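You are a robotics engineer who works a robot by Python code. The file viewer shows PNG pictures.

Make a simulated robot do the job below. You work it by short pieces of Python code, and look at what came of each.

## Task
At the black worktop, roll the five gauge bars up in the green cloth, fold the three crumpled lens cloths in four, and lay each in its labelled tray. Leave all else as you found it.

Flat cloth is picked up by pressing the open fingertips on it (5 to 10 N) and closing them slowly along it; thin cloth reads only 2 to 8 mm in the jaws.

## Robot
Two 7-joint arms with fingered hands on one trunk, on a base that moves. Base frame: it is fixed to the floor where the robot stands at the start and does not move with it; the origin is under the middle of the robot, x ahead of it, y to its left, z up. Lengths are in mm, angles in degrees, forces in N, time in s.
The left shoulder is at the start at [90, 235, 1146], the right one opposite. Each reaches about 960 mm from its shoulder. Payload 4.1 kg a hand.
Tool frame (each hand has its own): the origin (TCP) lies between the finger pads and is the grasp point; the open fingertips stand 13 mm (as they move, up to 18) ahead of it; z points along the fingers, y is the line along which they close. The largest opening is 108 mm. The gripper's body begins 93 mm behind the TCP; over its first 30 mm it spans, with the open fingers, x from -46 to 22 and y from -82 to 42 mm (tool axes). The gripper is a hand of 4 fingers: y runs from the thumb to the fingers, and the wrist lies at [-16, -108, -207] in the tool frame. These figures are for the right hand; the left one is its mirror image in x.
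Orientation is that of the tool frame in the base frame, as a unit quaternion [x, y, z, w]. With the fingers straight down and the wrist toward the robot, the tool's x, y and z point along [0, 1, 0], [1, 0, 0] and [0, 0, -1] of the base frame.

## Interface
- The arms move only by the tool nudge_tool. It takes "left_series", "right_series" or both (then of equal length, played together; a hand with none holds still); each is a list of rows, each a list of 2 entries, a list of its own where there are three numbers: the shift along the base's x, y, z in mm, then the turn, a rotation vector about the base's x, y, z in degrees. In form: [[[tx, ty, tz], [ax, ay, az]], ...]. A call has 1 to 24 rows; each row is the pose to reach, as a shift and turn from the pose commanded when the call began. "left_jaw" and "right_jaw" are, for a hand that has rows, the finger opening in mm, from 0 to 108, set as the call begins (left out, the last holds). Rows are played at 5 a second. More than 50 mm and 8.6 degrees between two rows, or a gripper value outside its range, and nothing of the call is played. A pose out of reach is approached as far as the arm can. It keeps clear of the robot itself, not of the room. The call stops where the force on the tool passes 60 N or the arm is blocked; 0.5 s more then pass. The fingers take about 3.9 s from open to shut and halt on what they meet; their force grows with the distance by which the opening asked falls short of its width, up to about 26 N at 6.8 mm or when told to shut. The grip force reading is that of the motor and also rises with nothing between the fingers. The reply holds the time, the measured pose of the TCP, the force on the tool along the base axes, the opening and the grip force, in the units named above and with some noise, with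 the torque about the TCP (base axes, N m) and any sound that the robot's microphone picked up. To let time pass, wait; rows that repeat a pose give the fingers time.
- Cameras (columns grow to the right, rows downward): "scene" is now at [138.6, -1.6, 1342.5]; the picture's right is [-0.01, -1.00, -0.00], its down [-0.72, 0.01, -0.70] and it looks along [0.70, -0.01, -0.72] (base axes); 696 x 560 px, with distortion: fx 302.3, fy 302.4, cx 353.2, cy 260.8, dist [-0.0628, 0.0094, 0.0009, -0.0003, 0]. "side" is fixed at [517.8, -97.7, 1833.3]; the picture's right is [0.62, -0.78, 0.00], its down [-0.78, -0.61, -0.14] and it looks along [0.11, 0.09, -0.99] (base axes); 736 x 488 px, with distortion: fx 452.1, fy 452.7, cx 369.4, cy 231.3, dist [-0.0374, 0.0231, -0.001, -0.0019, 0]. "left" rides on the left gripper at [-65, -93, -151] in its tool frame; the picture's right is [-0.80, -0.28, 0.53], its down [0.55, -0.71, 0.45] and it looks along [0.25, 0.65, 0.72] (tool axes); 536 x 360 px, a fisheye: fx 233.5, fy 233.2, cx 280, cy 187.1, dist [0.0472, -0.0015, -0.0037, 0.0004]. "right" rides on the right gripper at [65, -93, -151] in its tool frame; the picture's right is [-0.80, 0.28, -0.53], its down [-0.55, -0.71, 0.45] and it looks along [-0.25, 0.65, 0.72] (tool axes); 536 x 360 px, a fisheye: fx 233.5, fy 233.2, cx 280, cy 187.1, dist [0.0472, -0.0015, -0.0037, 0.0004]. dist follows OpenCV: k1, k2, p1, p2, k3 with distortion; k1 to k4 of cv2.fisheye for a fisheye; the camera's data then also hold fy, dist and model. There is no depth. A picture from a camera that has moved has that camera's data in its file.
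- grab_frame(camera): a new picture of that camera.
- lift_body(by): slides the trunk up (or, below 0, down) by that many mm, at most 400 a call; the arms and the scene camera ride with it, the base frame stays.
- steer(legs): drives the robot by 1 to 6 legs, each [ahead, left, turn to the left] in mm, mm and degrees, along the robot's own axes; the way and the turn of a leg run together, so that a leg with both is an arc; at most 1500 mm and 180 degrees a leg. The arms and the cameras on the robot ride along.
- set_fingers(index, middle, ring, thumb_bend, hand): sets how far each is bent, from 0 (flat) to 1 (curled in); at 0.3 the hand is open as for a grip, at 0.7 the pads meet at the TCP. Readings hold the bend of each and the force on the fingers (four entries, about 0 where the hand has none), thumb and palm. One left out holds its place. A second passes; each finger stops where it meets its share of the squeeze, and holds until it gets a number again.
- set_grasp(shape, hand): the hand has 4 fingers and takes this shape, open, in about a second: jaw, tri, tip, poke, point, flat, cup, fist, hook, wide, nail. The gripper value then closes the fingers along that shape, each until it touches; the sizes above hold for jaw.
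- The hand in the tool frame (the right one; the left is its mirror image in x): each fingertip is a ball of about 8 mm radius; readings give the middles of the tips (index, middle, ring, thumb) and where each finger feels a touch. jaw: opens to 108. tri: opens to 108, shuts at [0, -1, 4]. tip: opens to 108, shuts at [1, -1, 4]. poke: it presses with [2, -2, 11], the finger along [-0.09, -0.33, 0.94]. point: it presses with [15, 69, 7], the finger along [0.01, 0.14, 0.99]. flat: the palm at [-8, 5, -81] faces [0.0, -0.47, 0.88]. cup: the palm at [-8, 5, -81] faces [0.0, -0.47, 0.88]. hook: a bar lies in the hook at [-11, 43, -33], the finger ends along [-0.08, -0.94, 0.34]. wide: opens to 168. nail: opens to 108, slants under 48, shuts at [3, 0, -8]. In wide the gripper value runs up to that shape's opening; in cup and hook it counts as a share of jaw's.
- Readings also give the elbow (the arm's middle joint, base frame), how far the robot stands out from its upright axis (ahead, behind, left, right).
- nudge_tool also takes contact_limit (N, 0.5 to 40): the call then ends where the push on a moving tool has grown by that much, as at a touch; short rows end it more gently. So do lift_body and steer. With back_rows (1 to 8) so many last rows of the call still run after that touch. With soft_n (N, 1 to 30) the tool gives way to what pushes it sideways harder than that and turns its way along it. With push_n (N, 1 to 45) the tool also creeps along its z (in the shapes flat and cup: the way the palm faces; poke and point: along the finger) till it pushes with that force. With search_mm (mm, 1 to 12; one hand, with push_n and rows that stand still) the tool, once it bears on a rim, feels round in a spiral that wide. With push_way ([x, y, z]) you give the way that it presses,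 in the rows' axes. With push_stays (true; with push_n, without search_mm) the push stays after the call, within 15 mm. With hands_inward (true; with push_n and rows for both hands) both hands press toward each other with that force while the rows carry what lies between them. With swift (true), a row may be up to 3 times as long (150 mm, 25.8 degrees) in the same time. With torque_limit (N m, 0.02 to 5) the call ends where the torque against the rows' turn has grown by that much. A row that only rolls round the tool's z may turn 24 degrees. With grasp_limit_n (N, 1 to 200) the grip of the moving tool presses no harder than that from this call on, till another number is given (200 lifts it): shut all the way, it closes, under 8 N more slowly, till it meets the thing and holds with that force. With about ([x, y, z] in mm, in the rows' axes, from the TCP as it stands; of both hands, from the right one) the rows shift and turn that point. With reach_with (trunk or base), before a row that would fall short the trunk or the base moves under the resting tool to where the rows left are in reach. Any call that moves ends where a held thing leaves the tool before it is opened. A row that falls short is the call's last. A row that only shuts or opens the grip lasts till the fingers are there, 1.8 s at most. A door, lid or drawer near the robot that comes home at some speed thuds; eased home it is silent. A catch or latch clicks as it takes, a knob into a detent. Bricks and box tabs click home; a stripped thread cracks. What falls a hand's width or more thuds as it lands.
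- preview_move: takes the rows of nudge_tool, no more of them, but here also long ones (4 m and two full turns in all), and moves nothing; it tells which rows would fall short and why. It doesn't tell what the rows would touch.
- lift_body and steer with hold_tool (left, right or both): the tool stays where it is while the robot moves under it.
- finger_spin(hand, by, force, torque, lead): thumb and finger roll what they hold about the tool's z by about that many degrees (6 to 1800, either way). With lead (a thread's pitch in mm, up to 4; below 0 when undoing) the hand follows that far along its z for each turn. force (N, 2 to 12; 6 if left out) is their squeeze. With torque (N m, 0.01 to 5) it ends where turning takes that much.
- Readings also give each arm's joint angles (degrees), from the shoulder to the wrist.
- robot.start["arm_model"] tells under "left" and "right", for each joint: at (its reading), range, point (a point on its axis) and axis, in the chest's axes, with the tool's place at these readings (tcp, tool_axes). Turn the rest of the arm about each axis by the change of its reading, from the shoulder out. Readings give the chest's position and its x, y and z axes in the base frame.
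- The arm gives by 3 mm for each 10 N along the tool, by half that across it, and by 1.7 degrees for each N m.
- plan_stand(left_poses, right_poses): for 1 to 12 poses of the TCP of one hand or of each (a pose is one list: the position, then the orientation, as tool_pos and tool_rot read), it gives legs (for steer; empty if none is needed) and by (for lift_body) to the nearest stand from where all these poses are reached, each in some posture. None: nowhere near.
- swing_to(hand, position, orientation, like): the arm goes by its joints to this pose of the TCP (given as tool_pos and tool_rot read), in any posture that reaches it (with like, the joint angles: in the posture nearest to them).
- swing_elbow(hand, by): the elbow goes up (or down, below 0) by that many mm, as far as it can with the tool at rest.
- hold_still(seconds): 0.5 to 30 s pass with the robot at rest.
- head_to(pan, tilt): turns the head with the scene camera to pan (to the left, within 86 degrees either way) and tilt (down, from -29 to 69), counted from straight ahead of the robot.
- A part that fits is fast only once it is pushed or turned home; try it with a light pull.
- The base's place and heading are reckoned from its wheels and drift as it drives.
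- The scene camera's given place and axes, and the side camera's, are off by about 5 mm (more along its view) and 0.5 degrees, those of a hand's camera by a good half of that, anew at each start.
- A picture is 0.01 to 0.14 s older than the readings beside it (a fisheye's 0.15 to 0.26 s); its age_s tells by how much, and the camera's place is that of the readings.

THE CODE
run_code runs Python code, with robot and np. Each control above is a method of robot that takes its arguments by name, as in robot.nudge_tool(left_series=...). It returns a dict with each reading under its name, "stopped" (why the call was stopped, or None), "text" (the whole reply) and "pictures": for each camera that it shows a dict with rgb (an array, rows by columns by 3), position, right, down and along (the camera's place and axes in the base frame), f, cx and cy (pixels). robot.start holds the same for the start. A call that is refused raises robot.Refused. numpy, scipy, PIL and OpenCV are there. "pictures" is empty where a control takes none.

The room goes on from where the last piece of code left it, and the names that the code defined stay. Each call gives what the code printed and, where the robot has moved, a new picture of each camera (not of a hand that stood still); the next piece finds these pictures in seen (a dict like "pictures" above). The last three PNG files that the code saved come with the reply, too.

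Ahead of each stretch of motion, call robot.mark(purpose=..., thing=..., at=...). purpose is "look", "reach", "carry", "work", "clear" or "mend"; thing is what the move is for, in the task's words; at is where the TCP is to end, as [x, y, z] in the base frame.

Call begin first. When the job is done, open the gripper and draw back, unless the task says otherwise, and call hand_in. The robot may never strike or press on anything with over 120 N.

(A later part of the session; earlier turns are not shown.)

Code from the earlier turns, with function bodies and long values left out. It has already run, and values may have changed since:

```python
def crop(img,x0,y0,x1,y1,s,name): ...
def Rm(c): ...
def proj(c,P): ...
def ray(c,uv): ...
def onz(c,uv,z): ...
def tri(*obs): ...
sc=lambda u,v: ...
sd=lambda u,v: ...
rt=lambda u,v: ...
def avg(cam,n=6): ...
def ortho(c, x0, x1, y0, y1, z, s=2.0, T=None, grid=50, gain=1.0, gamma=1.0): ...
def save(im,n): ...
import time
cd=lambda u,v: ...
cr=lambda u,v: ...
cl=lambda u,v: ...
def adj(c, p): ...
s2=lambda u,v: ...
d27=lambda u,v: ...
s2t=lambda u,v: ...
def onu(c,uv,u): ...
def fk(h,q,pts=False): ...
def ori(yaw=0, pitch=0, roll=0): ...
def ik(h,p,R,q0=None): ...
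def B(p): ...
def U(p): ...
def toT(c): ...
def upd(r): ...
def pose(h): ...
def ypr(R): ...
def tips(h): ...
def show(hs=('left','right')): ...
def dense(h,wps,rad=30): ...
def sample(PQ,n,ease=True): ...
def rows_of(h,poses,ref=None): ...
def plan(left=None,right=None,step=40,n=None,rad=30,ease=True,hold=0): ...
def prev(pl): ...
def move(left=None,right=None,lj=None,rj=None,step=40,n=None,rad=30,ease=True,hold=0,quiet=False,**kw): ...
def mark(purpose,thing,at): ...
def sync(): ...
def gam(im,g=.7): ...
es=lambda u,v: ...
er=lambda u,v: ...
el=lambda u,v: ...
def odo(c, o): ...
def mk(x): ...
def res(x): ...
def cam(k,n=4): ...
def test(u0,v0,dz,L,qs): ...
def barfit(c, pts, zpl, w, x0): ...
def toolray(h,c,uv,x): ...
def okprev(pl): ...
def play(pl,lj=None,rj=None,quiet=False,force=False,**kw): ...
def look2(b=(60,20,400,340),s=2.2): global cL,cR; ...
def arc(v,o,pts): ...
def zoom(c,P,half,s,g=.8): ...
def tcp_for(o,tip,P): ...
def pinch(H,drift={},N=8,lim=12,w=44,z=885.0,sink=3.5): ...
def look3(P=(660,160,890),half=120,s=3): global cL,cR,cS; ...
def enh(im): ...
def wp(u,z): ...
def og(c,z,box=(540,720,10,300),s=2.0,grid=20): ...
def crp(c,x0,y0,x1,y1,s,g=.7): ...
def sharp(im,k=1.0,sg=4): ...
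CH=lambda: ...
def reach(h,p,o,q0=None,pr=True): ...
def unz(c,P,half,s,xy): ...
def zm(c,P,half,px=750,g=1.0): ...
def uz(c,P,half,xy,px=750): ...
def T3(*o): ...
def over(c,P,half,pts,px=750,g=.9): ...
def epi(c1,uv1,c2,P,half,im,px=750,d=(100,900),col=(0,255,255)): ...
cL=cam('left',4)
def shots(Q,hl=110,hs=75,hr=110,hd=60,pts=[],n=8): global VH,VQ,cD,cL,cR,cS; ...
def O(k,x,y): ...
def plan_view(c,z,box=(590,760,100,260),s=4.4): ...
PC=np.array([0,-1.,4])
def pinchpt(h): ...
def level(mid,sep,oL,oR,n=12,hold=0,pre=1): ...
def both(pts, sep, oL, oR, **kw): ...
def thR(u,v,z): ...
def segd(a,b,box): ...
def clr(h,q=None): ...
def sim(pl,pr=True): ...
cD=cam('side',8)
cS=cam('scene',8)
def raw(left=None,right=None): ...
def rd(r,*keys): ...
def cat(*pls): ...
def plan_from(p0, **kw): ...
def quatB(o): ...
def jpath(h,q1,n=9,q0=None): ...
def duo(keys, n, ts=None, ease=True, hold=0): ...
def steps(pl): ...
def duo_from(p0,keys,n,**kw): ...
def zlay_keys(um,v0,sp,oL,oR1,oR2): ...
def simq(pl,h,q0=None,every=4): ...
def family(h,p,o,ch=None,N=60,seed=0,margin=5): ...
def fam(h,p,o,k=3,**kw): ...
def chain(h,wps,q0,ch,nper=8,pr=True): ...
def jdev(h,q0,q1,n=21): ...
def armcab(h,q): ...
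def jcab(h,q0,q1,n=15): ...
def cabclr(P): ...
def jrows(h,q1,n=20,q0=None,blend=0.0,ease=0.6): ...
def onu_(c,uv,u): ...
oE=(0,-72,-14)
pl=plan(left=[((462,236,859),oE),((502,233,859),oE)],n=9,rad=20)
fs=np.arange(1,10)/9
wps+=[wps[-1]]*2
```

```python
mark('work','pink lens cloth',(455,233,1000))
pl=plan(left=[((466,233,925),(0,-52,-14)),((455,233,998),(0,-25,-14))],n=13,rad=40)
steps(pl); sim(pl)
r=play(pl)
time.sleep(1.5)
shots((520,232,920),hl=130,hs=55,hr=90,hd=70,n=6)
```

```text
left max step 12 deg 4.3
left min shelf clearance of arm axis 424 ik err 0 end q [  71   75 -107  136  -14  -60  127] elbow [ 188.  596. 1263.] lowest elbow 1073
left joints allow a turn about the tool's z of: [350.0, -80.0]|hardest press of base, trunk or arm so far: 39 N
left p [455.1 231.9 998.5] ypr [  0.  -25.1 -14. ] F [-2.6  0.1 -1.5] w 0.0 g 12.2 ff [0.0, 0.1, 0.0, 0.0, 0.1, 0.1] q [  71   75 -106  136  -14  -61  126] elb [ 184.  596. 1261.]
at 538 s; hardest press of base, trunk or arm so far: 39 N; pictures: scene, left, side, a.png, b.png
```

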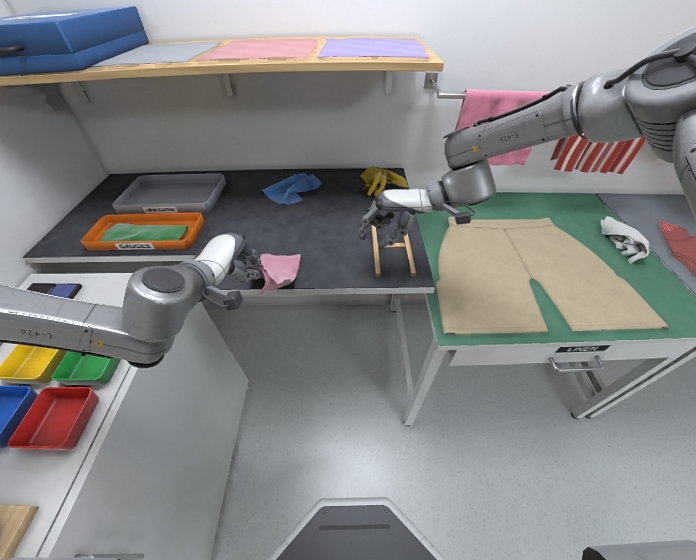

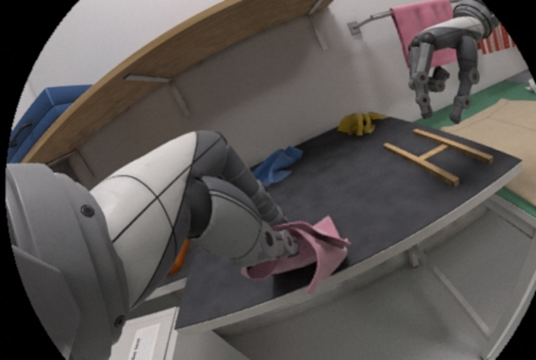

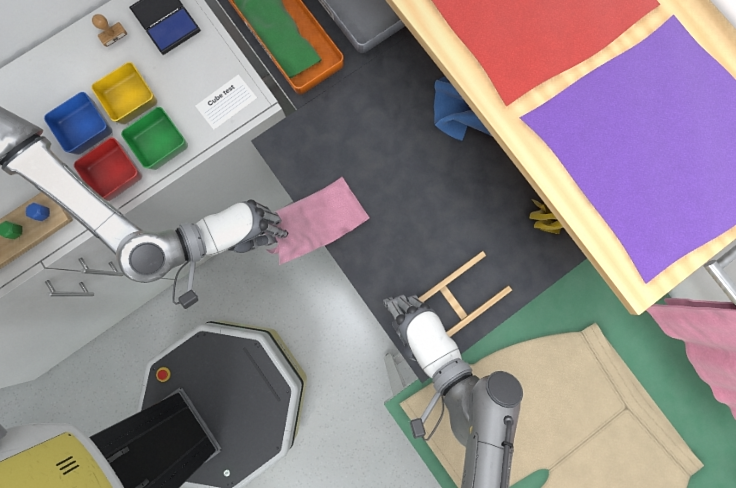

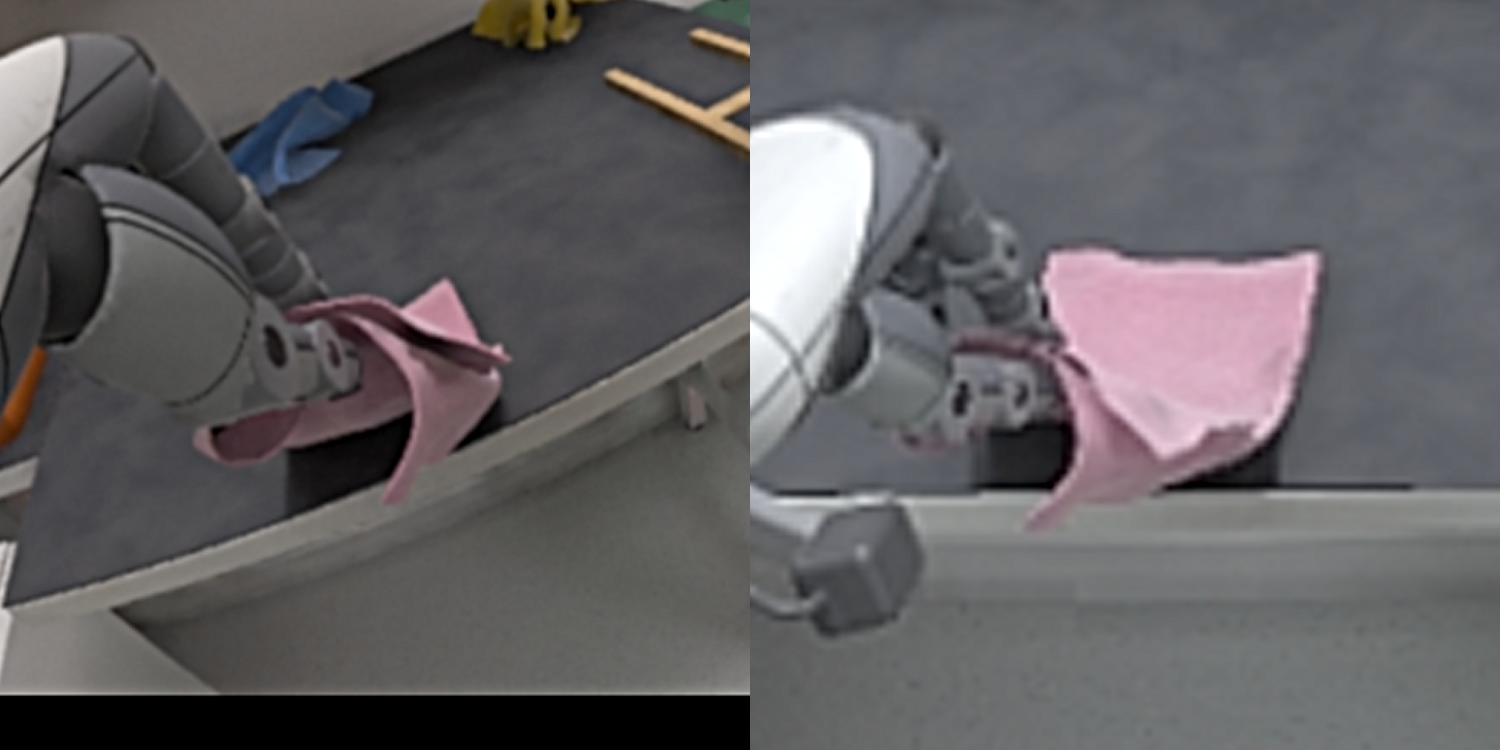

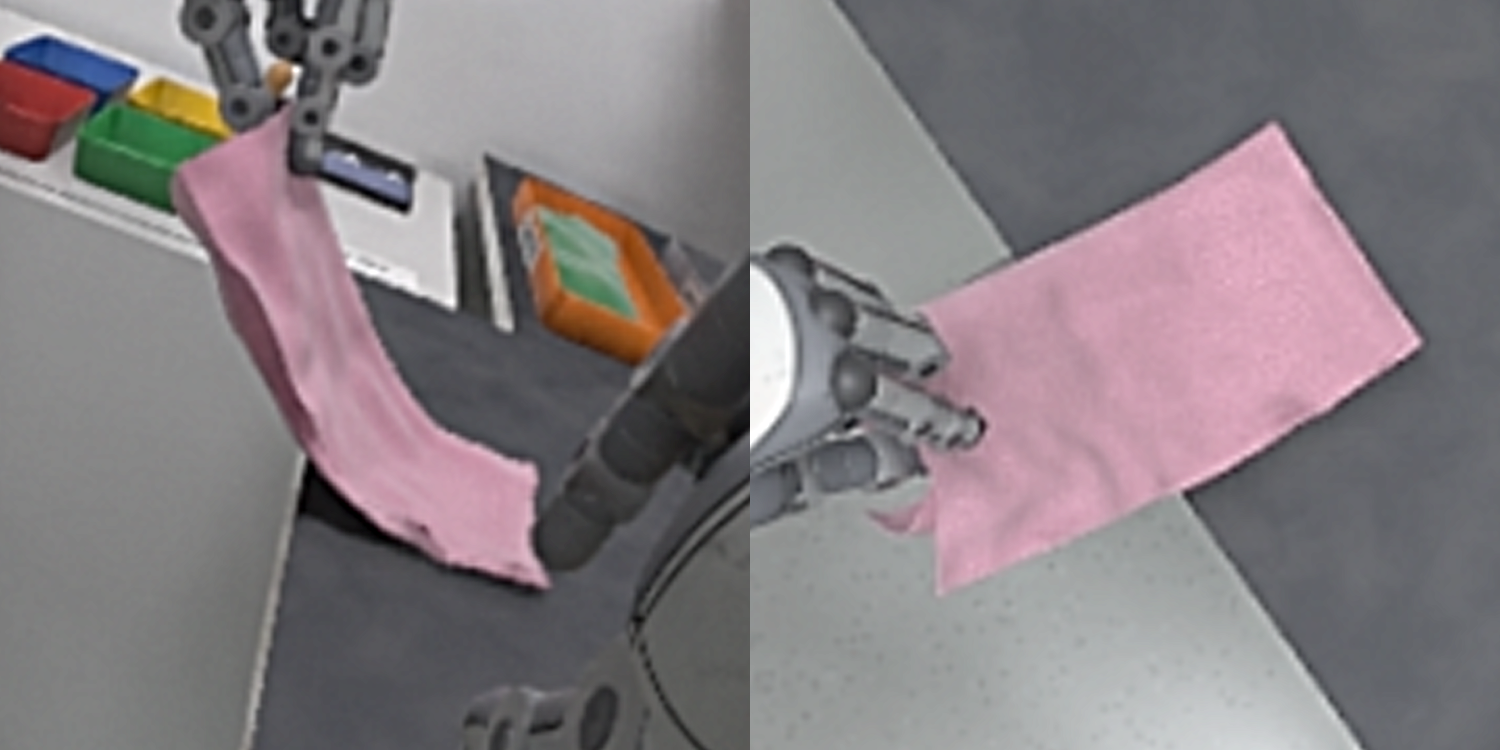

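```python
fl=T3(O('S',1049,252),O('R',533,464),O('D',1277,122))
fr=T3(O('L',447,280),O('S',1322,255),O('R',550,587),O('D',1423,343))
tc=T3(O('L',510,357),O('S',1160,458),O('R',172,185),O('D',938,596))
bc=T3(O('L',390,503),O('S',1028,528),O('D',868,513))
mc=T3(O('L',198,440),O('S',900,437))
print(pinchpt('left'))
```

```text
[627.  290.6 875.3] [1.4 3.3 2. ]
[621.9 180.7 877.9] [0.9 1.  2.2 2.2]
[422.1 190.2 986.8] [2.3 2.6 4.9 2.3]
[416.5 234.2 964.4] [1.7 0.8 1.4]
[ 408.8  258.9 1015.9] [2.1 2.1]
[455.7 232.  994.1]
at 538 s; hardest press of base, trunk or arm so far: 39 N; pictures: none, as the robot has not moved
```

```python
mark('work','pink lens cloth',(505,235,972))
p0=plan(left=[((431,233,998),(0,-25,-14))],n=4)
p1=plan_from(p0,left=[((470,234,990),(0,-12,-14)),((505,235,972),(0,2,-14))],n=9,rad=30)
pl=cat(p0,p1); steps(pl); sim(pl)
r=play(pl)
time.sleep(1.5)
shots((520,232,915),hl=130,hs=55,hr=90,hd=70,n=6)
```

```text
left max step 12 deg 3.9
left min shelf clearance of arm axis 369 ik err 0 end q [  89   70 -112  123   35  -40  108] elbow [ 232.  553. 1326.] lowest elbow 1259
left joints allow a turn about the tool's z of: [360.0, -150.0]|hardest press of base, trunk or arm so far: 39 N
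left p [505.3 234.7 972.6] ypr [  0.1   2.  -14.1] F [-2.3  1.6 -0.2] w 0.0 g 12.1 ff [0.0, 0.0, 0.1, 0.1, 0.0, 0.0] q [  89   70 -111  124   35  -41  108] elb [ 227.  554. 1325.]
at 541 s; hardest press of base, trunk or arm so far: 39 N; pictures: scene, left, side, a.png, b.png
```

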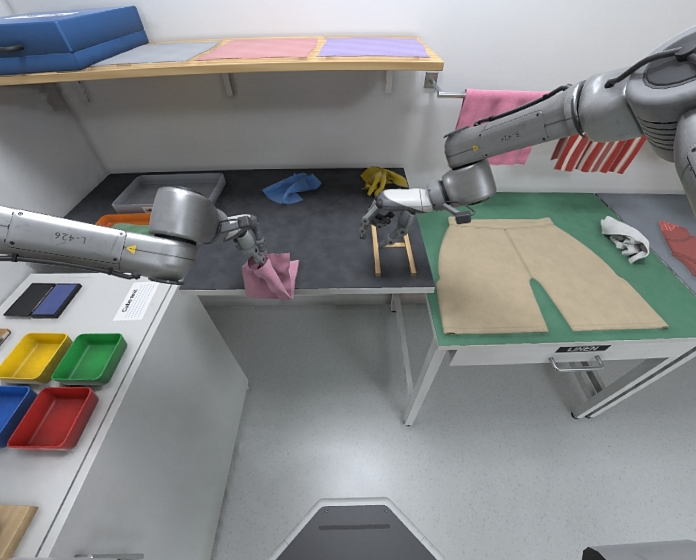

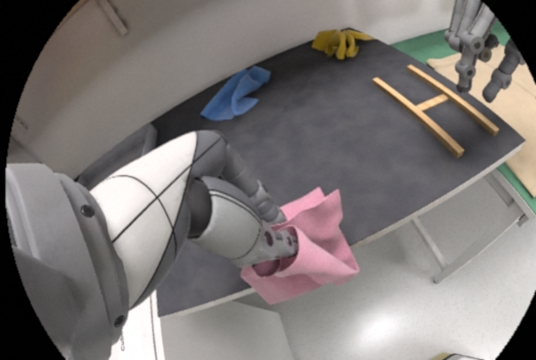

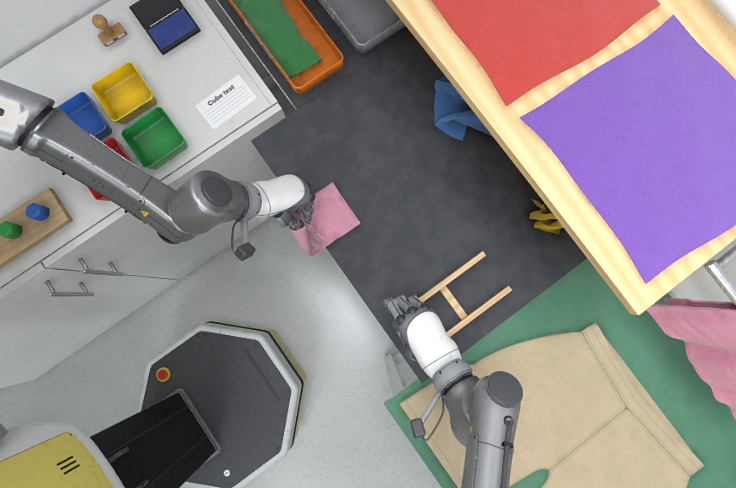

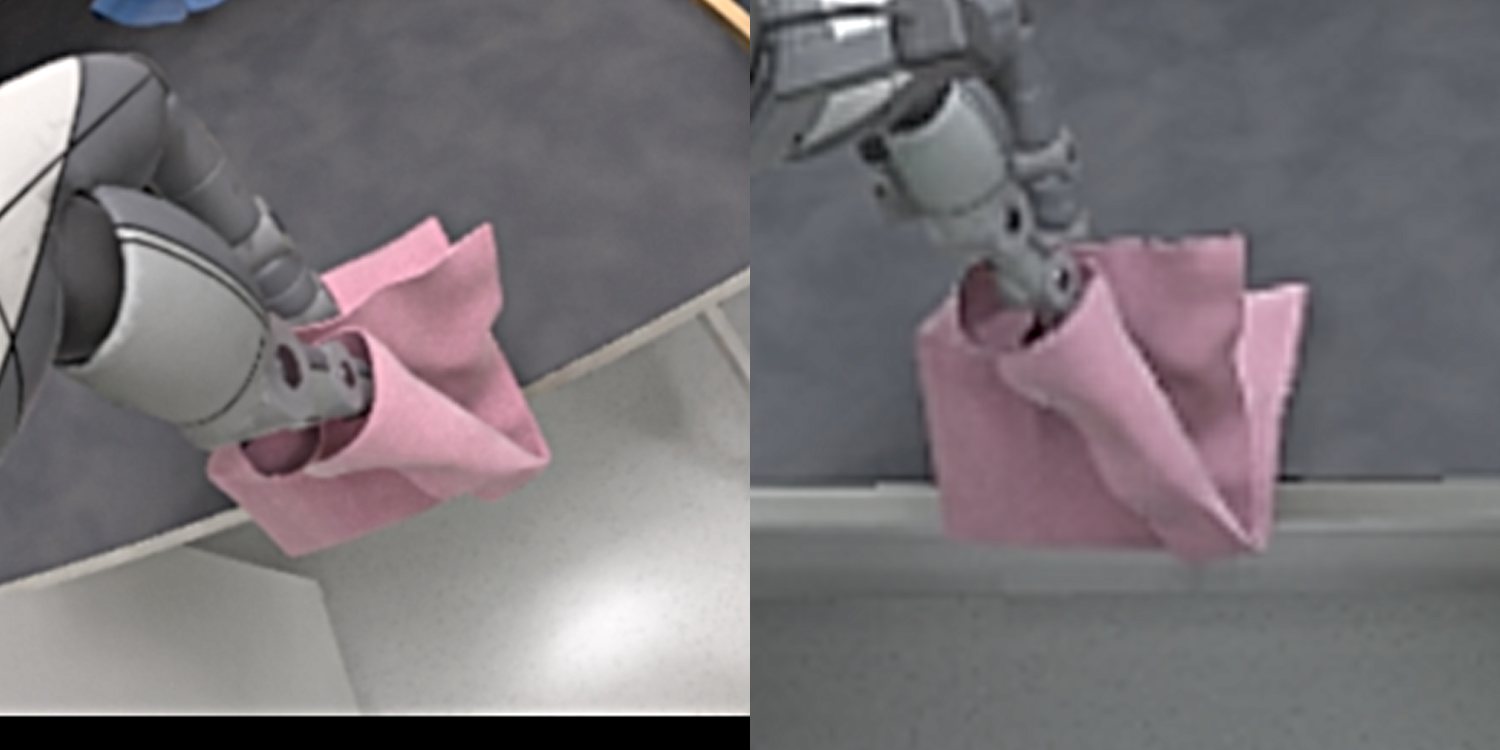

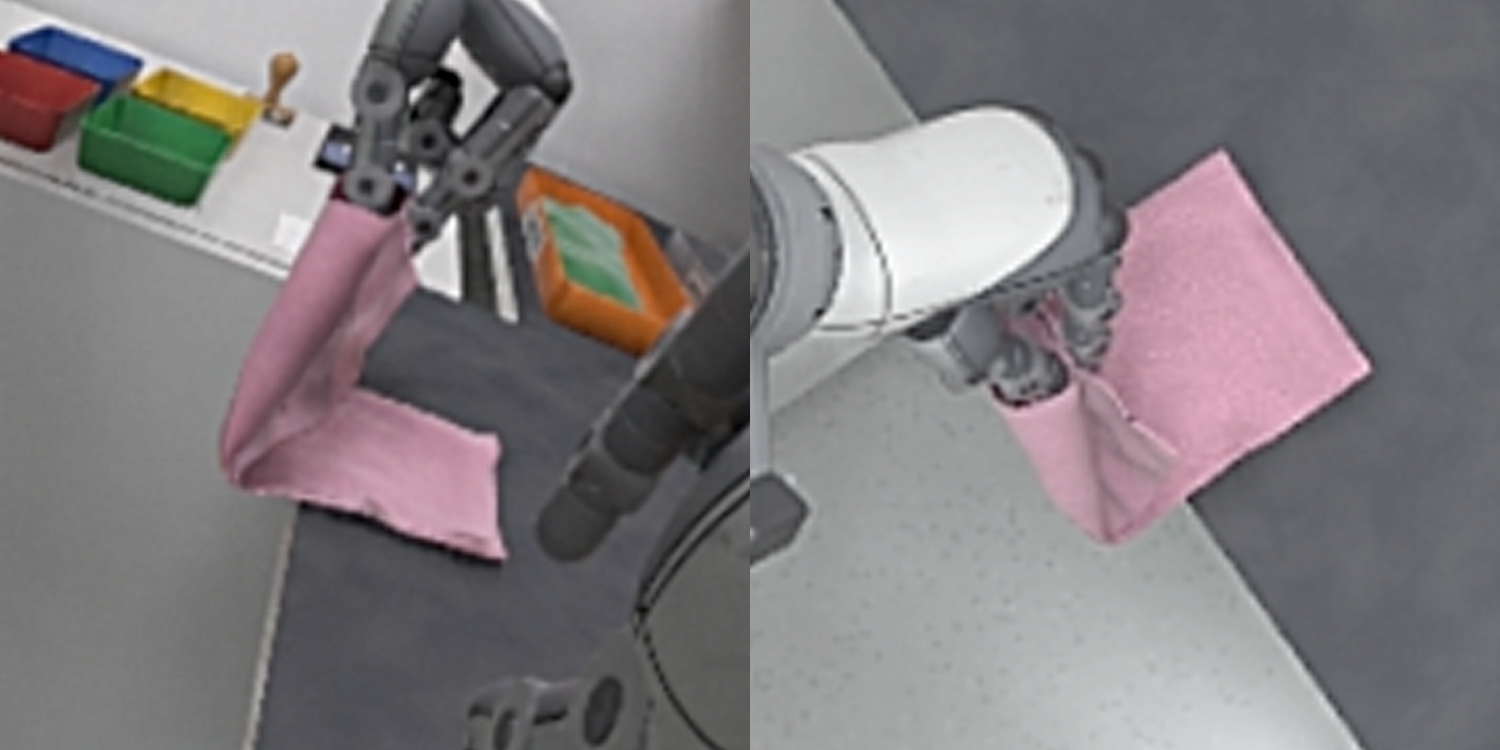

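```python
shots((545,235,915),hl=150,hs=70,hr=130,hd=55)
save(np.hstack([ortho(cS,470,700,120,350,874,s=3.2,gamma=.8),ortho(cD,470,700,120,350,874,s=3.2,gamma=.8)]),'c.png')
print(pose('left') if callable(pose) else None); print(tips('left'))
```

```text
(array([505.3, 234.7, 972.6]), array([[-0. ,  1. , -0. ],
       [ 1. ,  0. , -0.2],
       [-0.2, -0. , -1. ]]))
[[ 508.6  231.9  969. ]
 [ 505.1  258.9 1031.4]
 [ 503.1  278.1 1034.6]
 [ 493.9  232.1  968.3]]
at 541 s; hardest press of base, trunk or arm so far: 39 N; pictures: a.png, b.png, c.png
```

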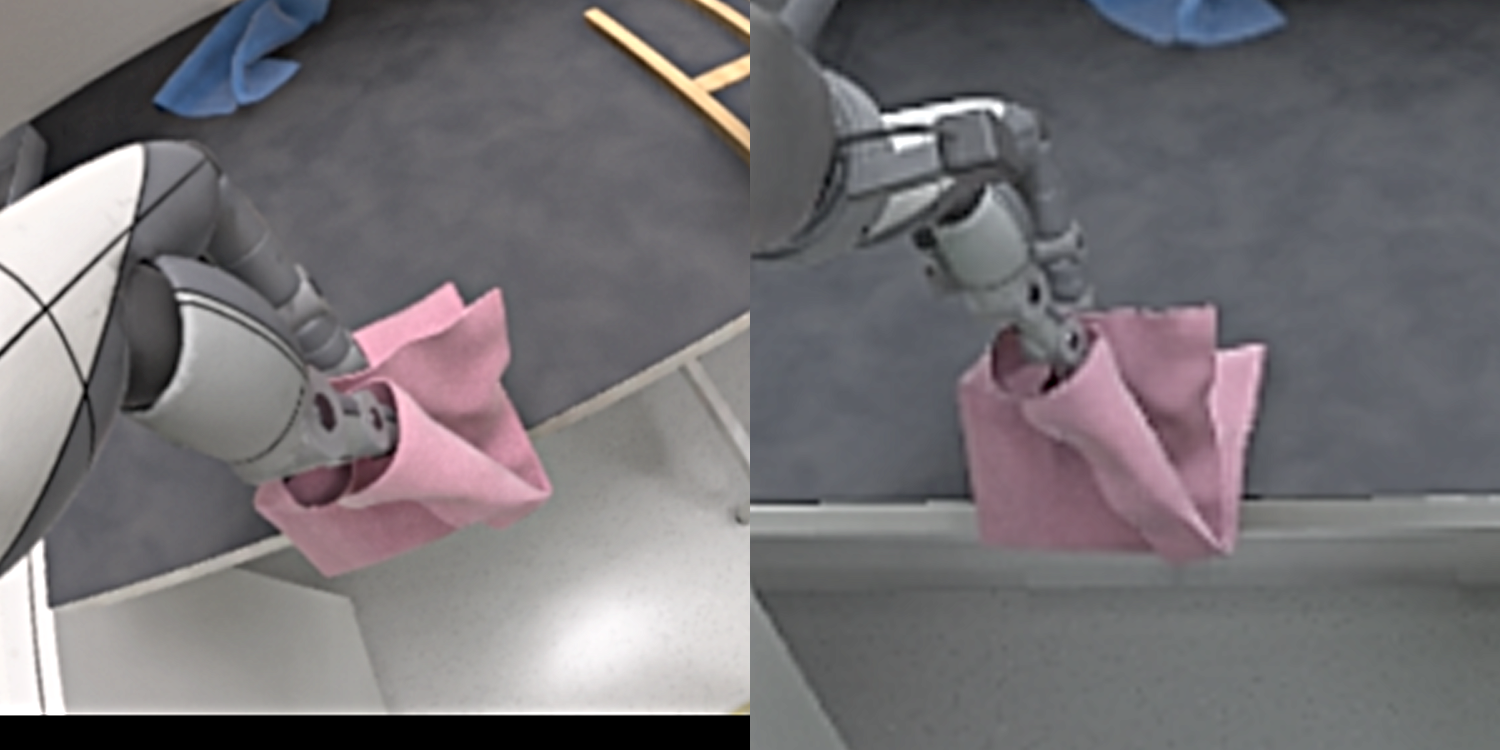

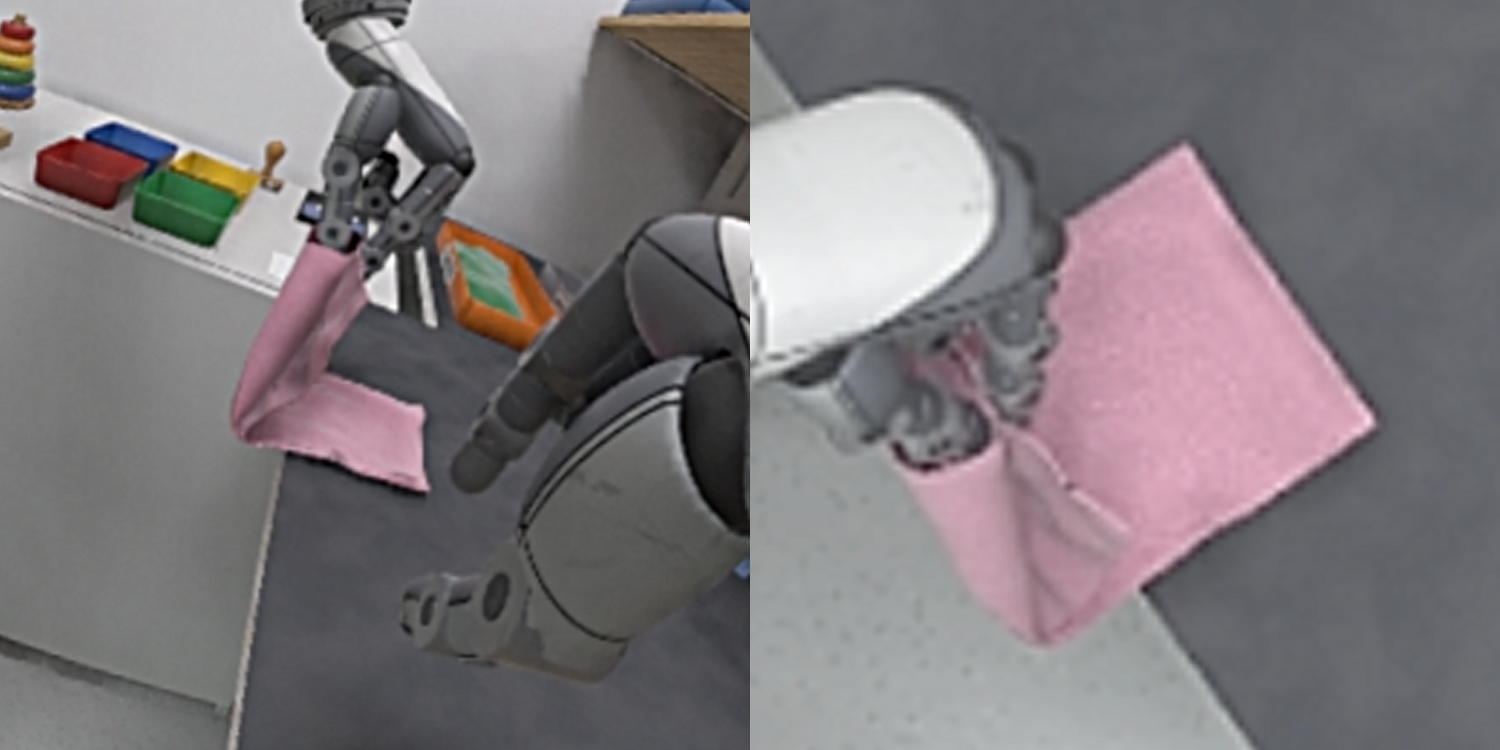

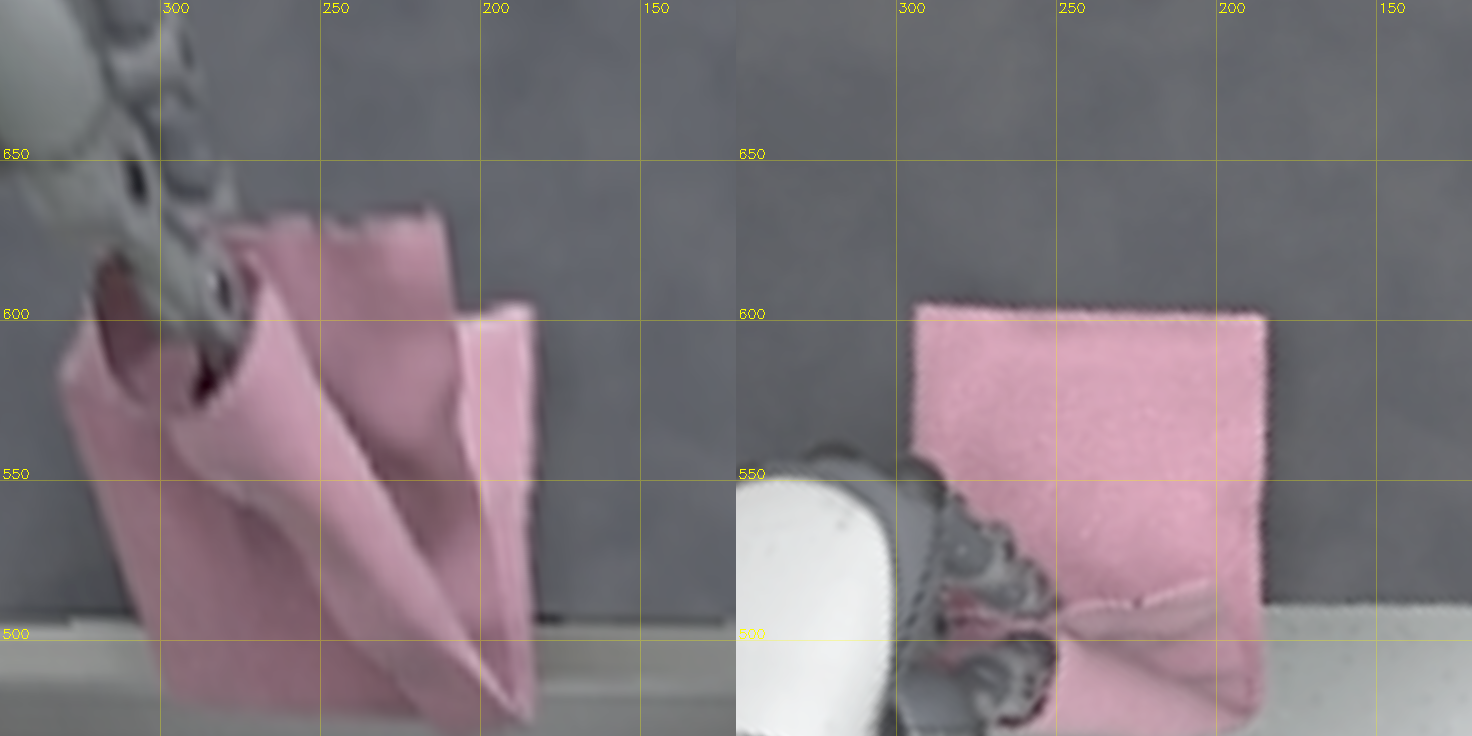

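```python
T3(O('S',1213,307),O('L',498,290),O('R',367,297),O('D',1130,528))
print('flap tip'); T3(O('S',1025,408),O('L',345,498))
print('nose right'); T3(O('S',1230,548),O('L',550,492),O('R',238,437),O('D',1045,645))
print('nose left'); T3(O('S',980,545),O('L',330,575))
print('far right'); T3(O('S',1265,346),O('L',452,283),O('R',428,490),O('D',1378,425))
print(PC)
```

```text
[516.4 181.8 983.1] [1.7 2.2 3.5 4.8]
flap tip
[478.  253.1 966.3] [0.9 0.9]
nose right
[476.4 185.7 871.5] [2.4 1.9 1.6 2.5]
nose left
[476.7 293.6 878.8] [1.3 1.3]
far right
[598.4 182.5 878.9] [0.5 1.  2.7 2.8]
[ 0. -1.  4.]
at 541 s; hardest press of base, trunk or arm so far: 39 N; pictures: none, as the robot has not moved
```

```python
wl=[((532,235,961),(0,8,-14)),((553,235,945),(0,13,-14)),((569,235,924),(0,17,-14)),((579,235,904),(0,19,-14)),((585,235,892),(0,20,-14))]
pl=plan(left=wl,n=8,rad=15)
sim(pl)
mark('work','pink lens cloth',(585,235,892))
r=play(pl)
shots((560,235,885),hl=150,hs=60,hr=110,hd=55)
```

```text
left min shelf clearance of arm axis 277 ik err 0 end q [  90   51 -114   92   88  -33   69] elbow [ 310.  459. 1303.] lowest elbow 1303
left joints allow a turn about the tool's z of: [90.0, -100.0]|hardest press of base, trunk or arm so far: 39 N
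left p [585.3 234.  892. ] ypr [ -0.   20.1 -14.1] F [-1.3  3.2  0.1] w 0.0 g 11.8 ff [0.1, 0.1, 0.0, 0.0, 0.1, 0.0] q [  94   50 -120   93   89  -29   70] elb [ 310.  448. 1320.]
at 544 s; hardest press of base, trunk or arm so far: 39 N; pictures: scene, left, side, a.png, b.png
```

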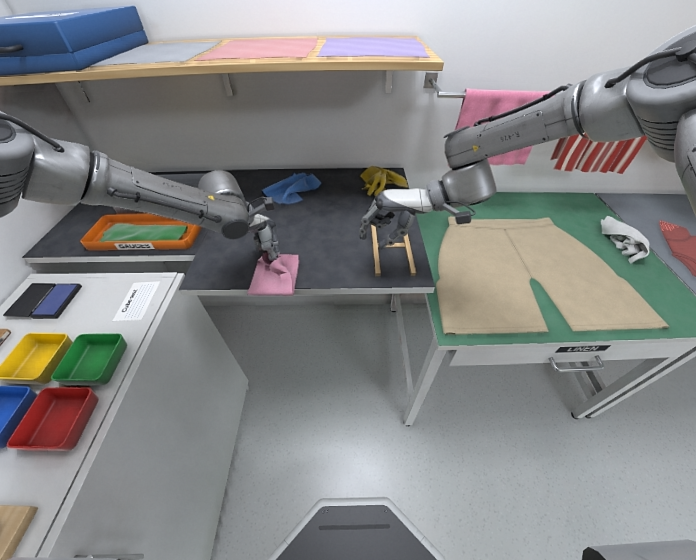

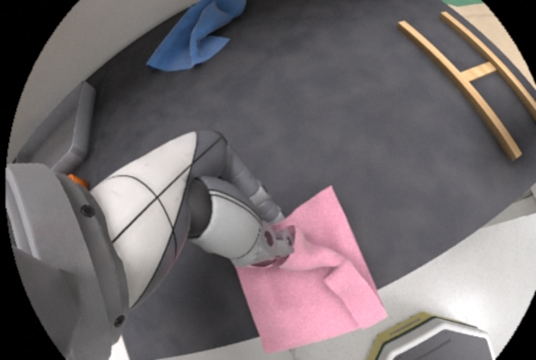

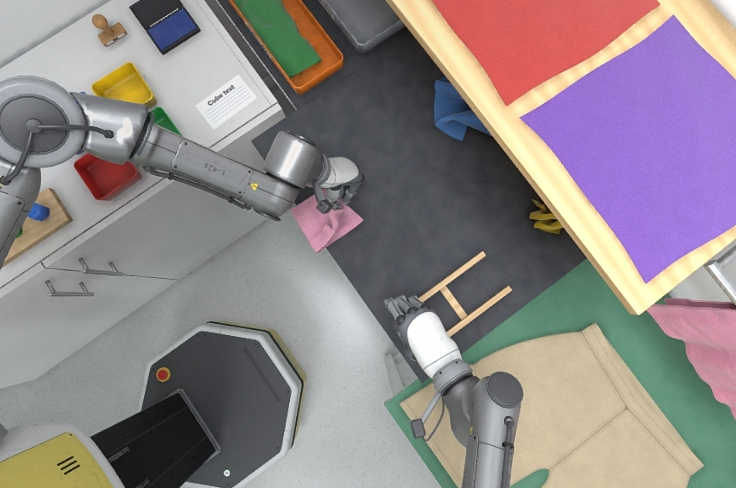

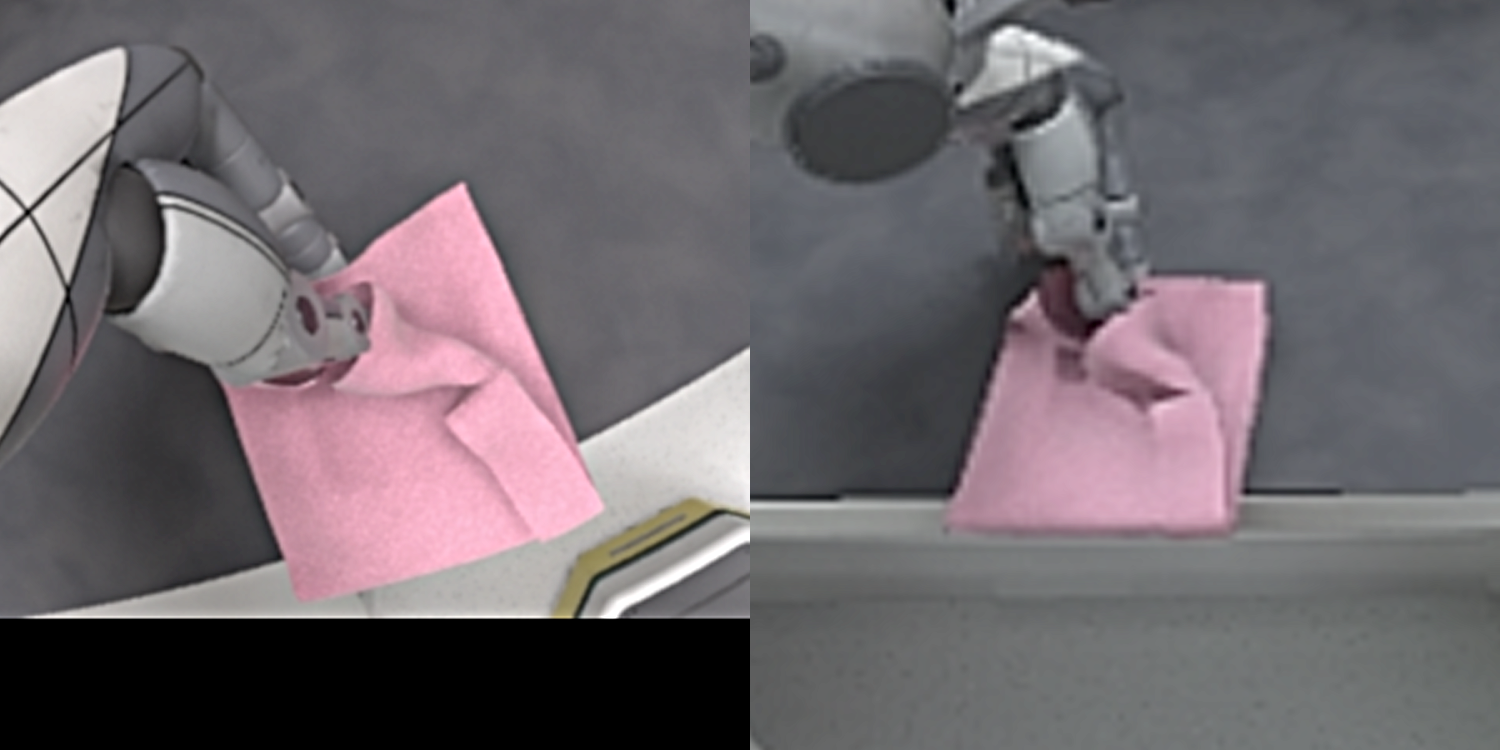

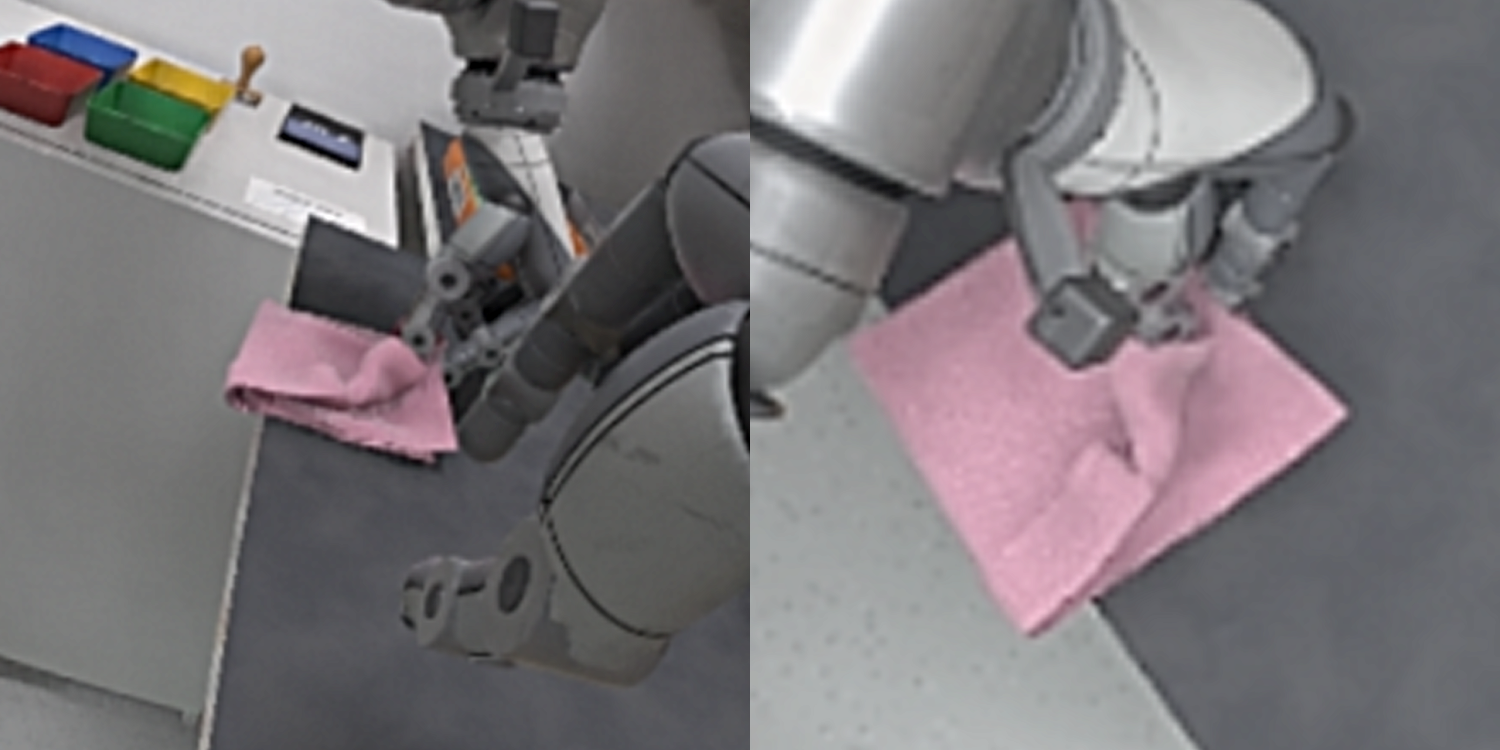

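```python
print(tips('left'))
shots((550,215,885),hl=80,hs=38,hr=60,hd=38,n=12)
```

```text
[[587.3 231.1 887.5]
 [603.5 258.2 947.9]
 [602.6 277.4 951.6]
 [574.7 232.3 890.6]]
at 544 s; hardest press of base, trunk or arm so far: 39 N; pictures: a.png, b.png
```

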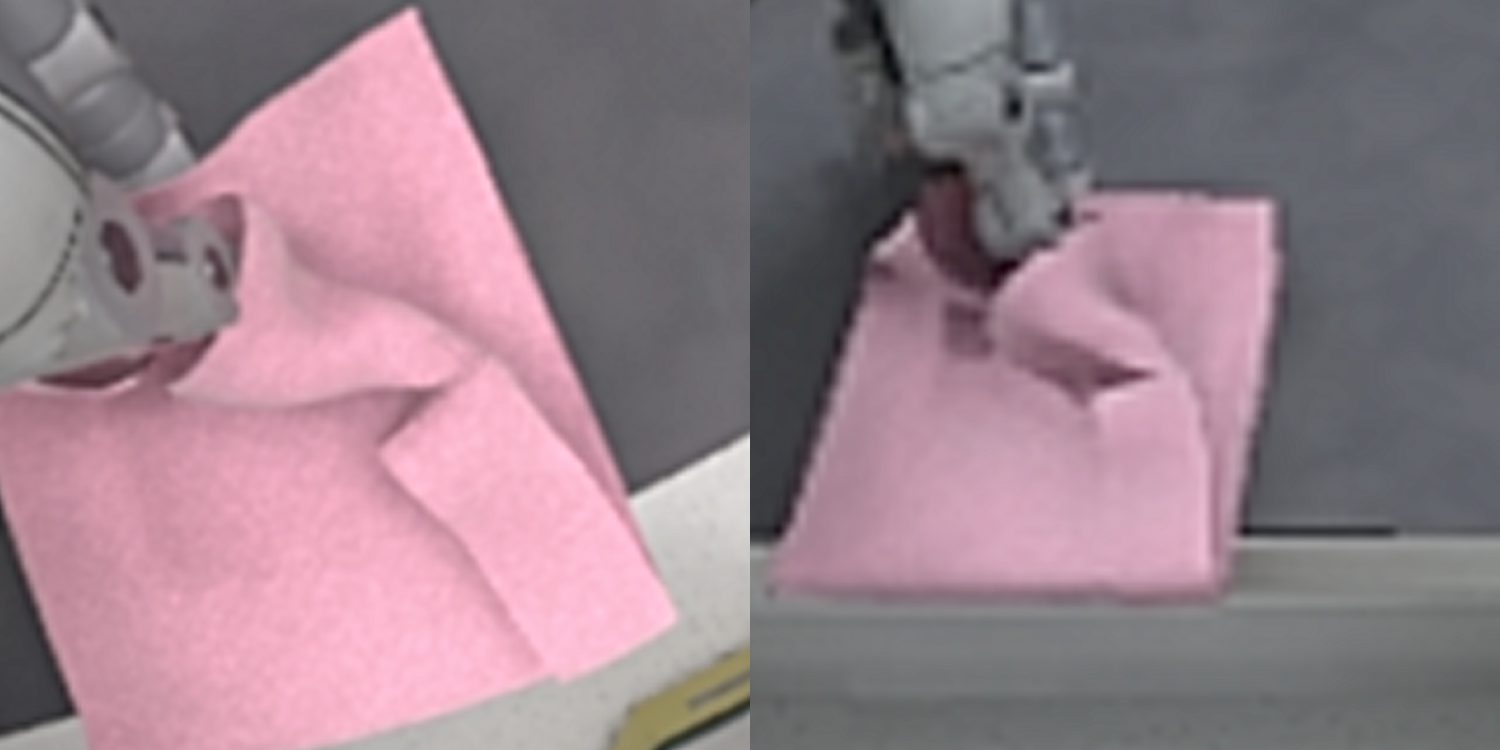

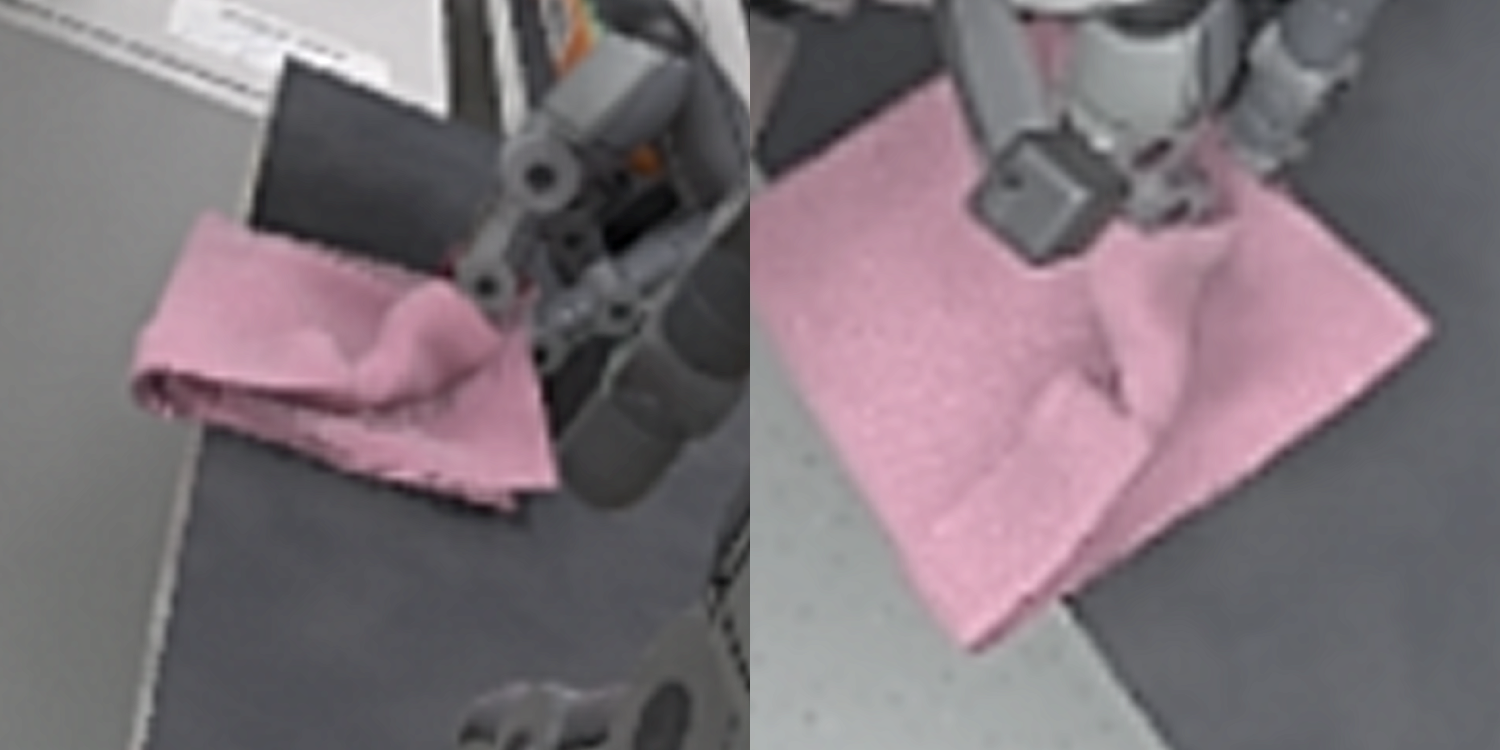

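```python
rows=[((586,235,892),(0,17,-14)),((588,235,892.5),(0,12,-14)),((591,235,893),(0,6,-14)),((594,234,893.5),(0,0,-14)),((596,231,894),(0,-4,-14)),
((597,224,894),(0,-6,-14)),((596,214,893.5),(0,-6,-14)),((595,202,893),(0,-6,-14)),((594,190,892.5),(0,-6,-14)),((594,178,892),(0,-6,-14)),((594,167,893),(0,-6,-14)),((592,159,901),(0,-6,-14)),((586,160,918),(0,-8,-14)),((578,166,935),(0,-10,-14))]
pl=raw(left=rows); sim(pl)
mark('work','pink lens cloth',(578,166,935))
r=play(pl,lj=38)
import time; time.sleep(1.5)
shots((550,230,880),hl=120,hs=42,hr=70,hd=45,n=10)
```

```text
left min shelf clearance of arm axis 286 ik err 0 end q [ 74  56 -98 110  18 -48 113] elbow [ 281.  509. 1228.] lowest elbow 1211
left joints allow a turn about the tool's z of: [360.0, -110.0]|hardest press of base, trunk or arm so far: 39 N
left p [578.7 165.7 935.8] ypr [  0.3 -10.2 -14.1] F [-0.8  1.7  0.2] w 37.0 g 0.0 ff [0.0, 0.0, 0.0, 0.0, 0.1, 0.0] q [  78   56 -103  110   17  -47  117] elb [ 282.  505. 1245.]
at 547 s; hardest press of base, trunk or arm so far: 39 N; pictures: scene, left, side, a.png, b.png
```

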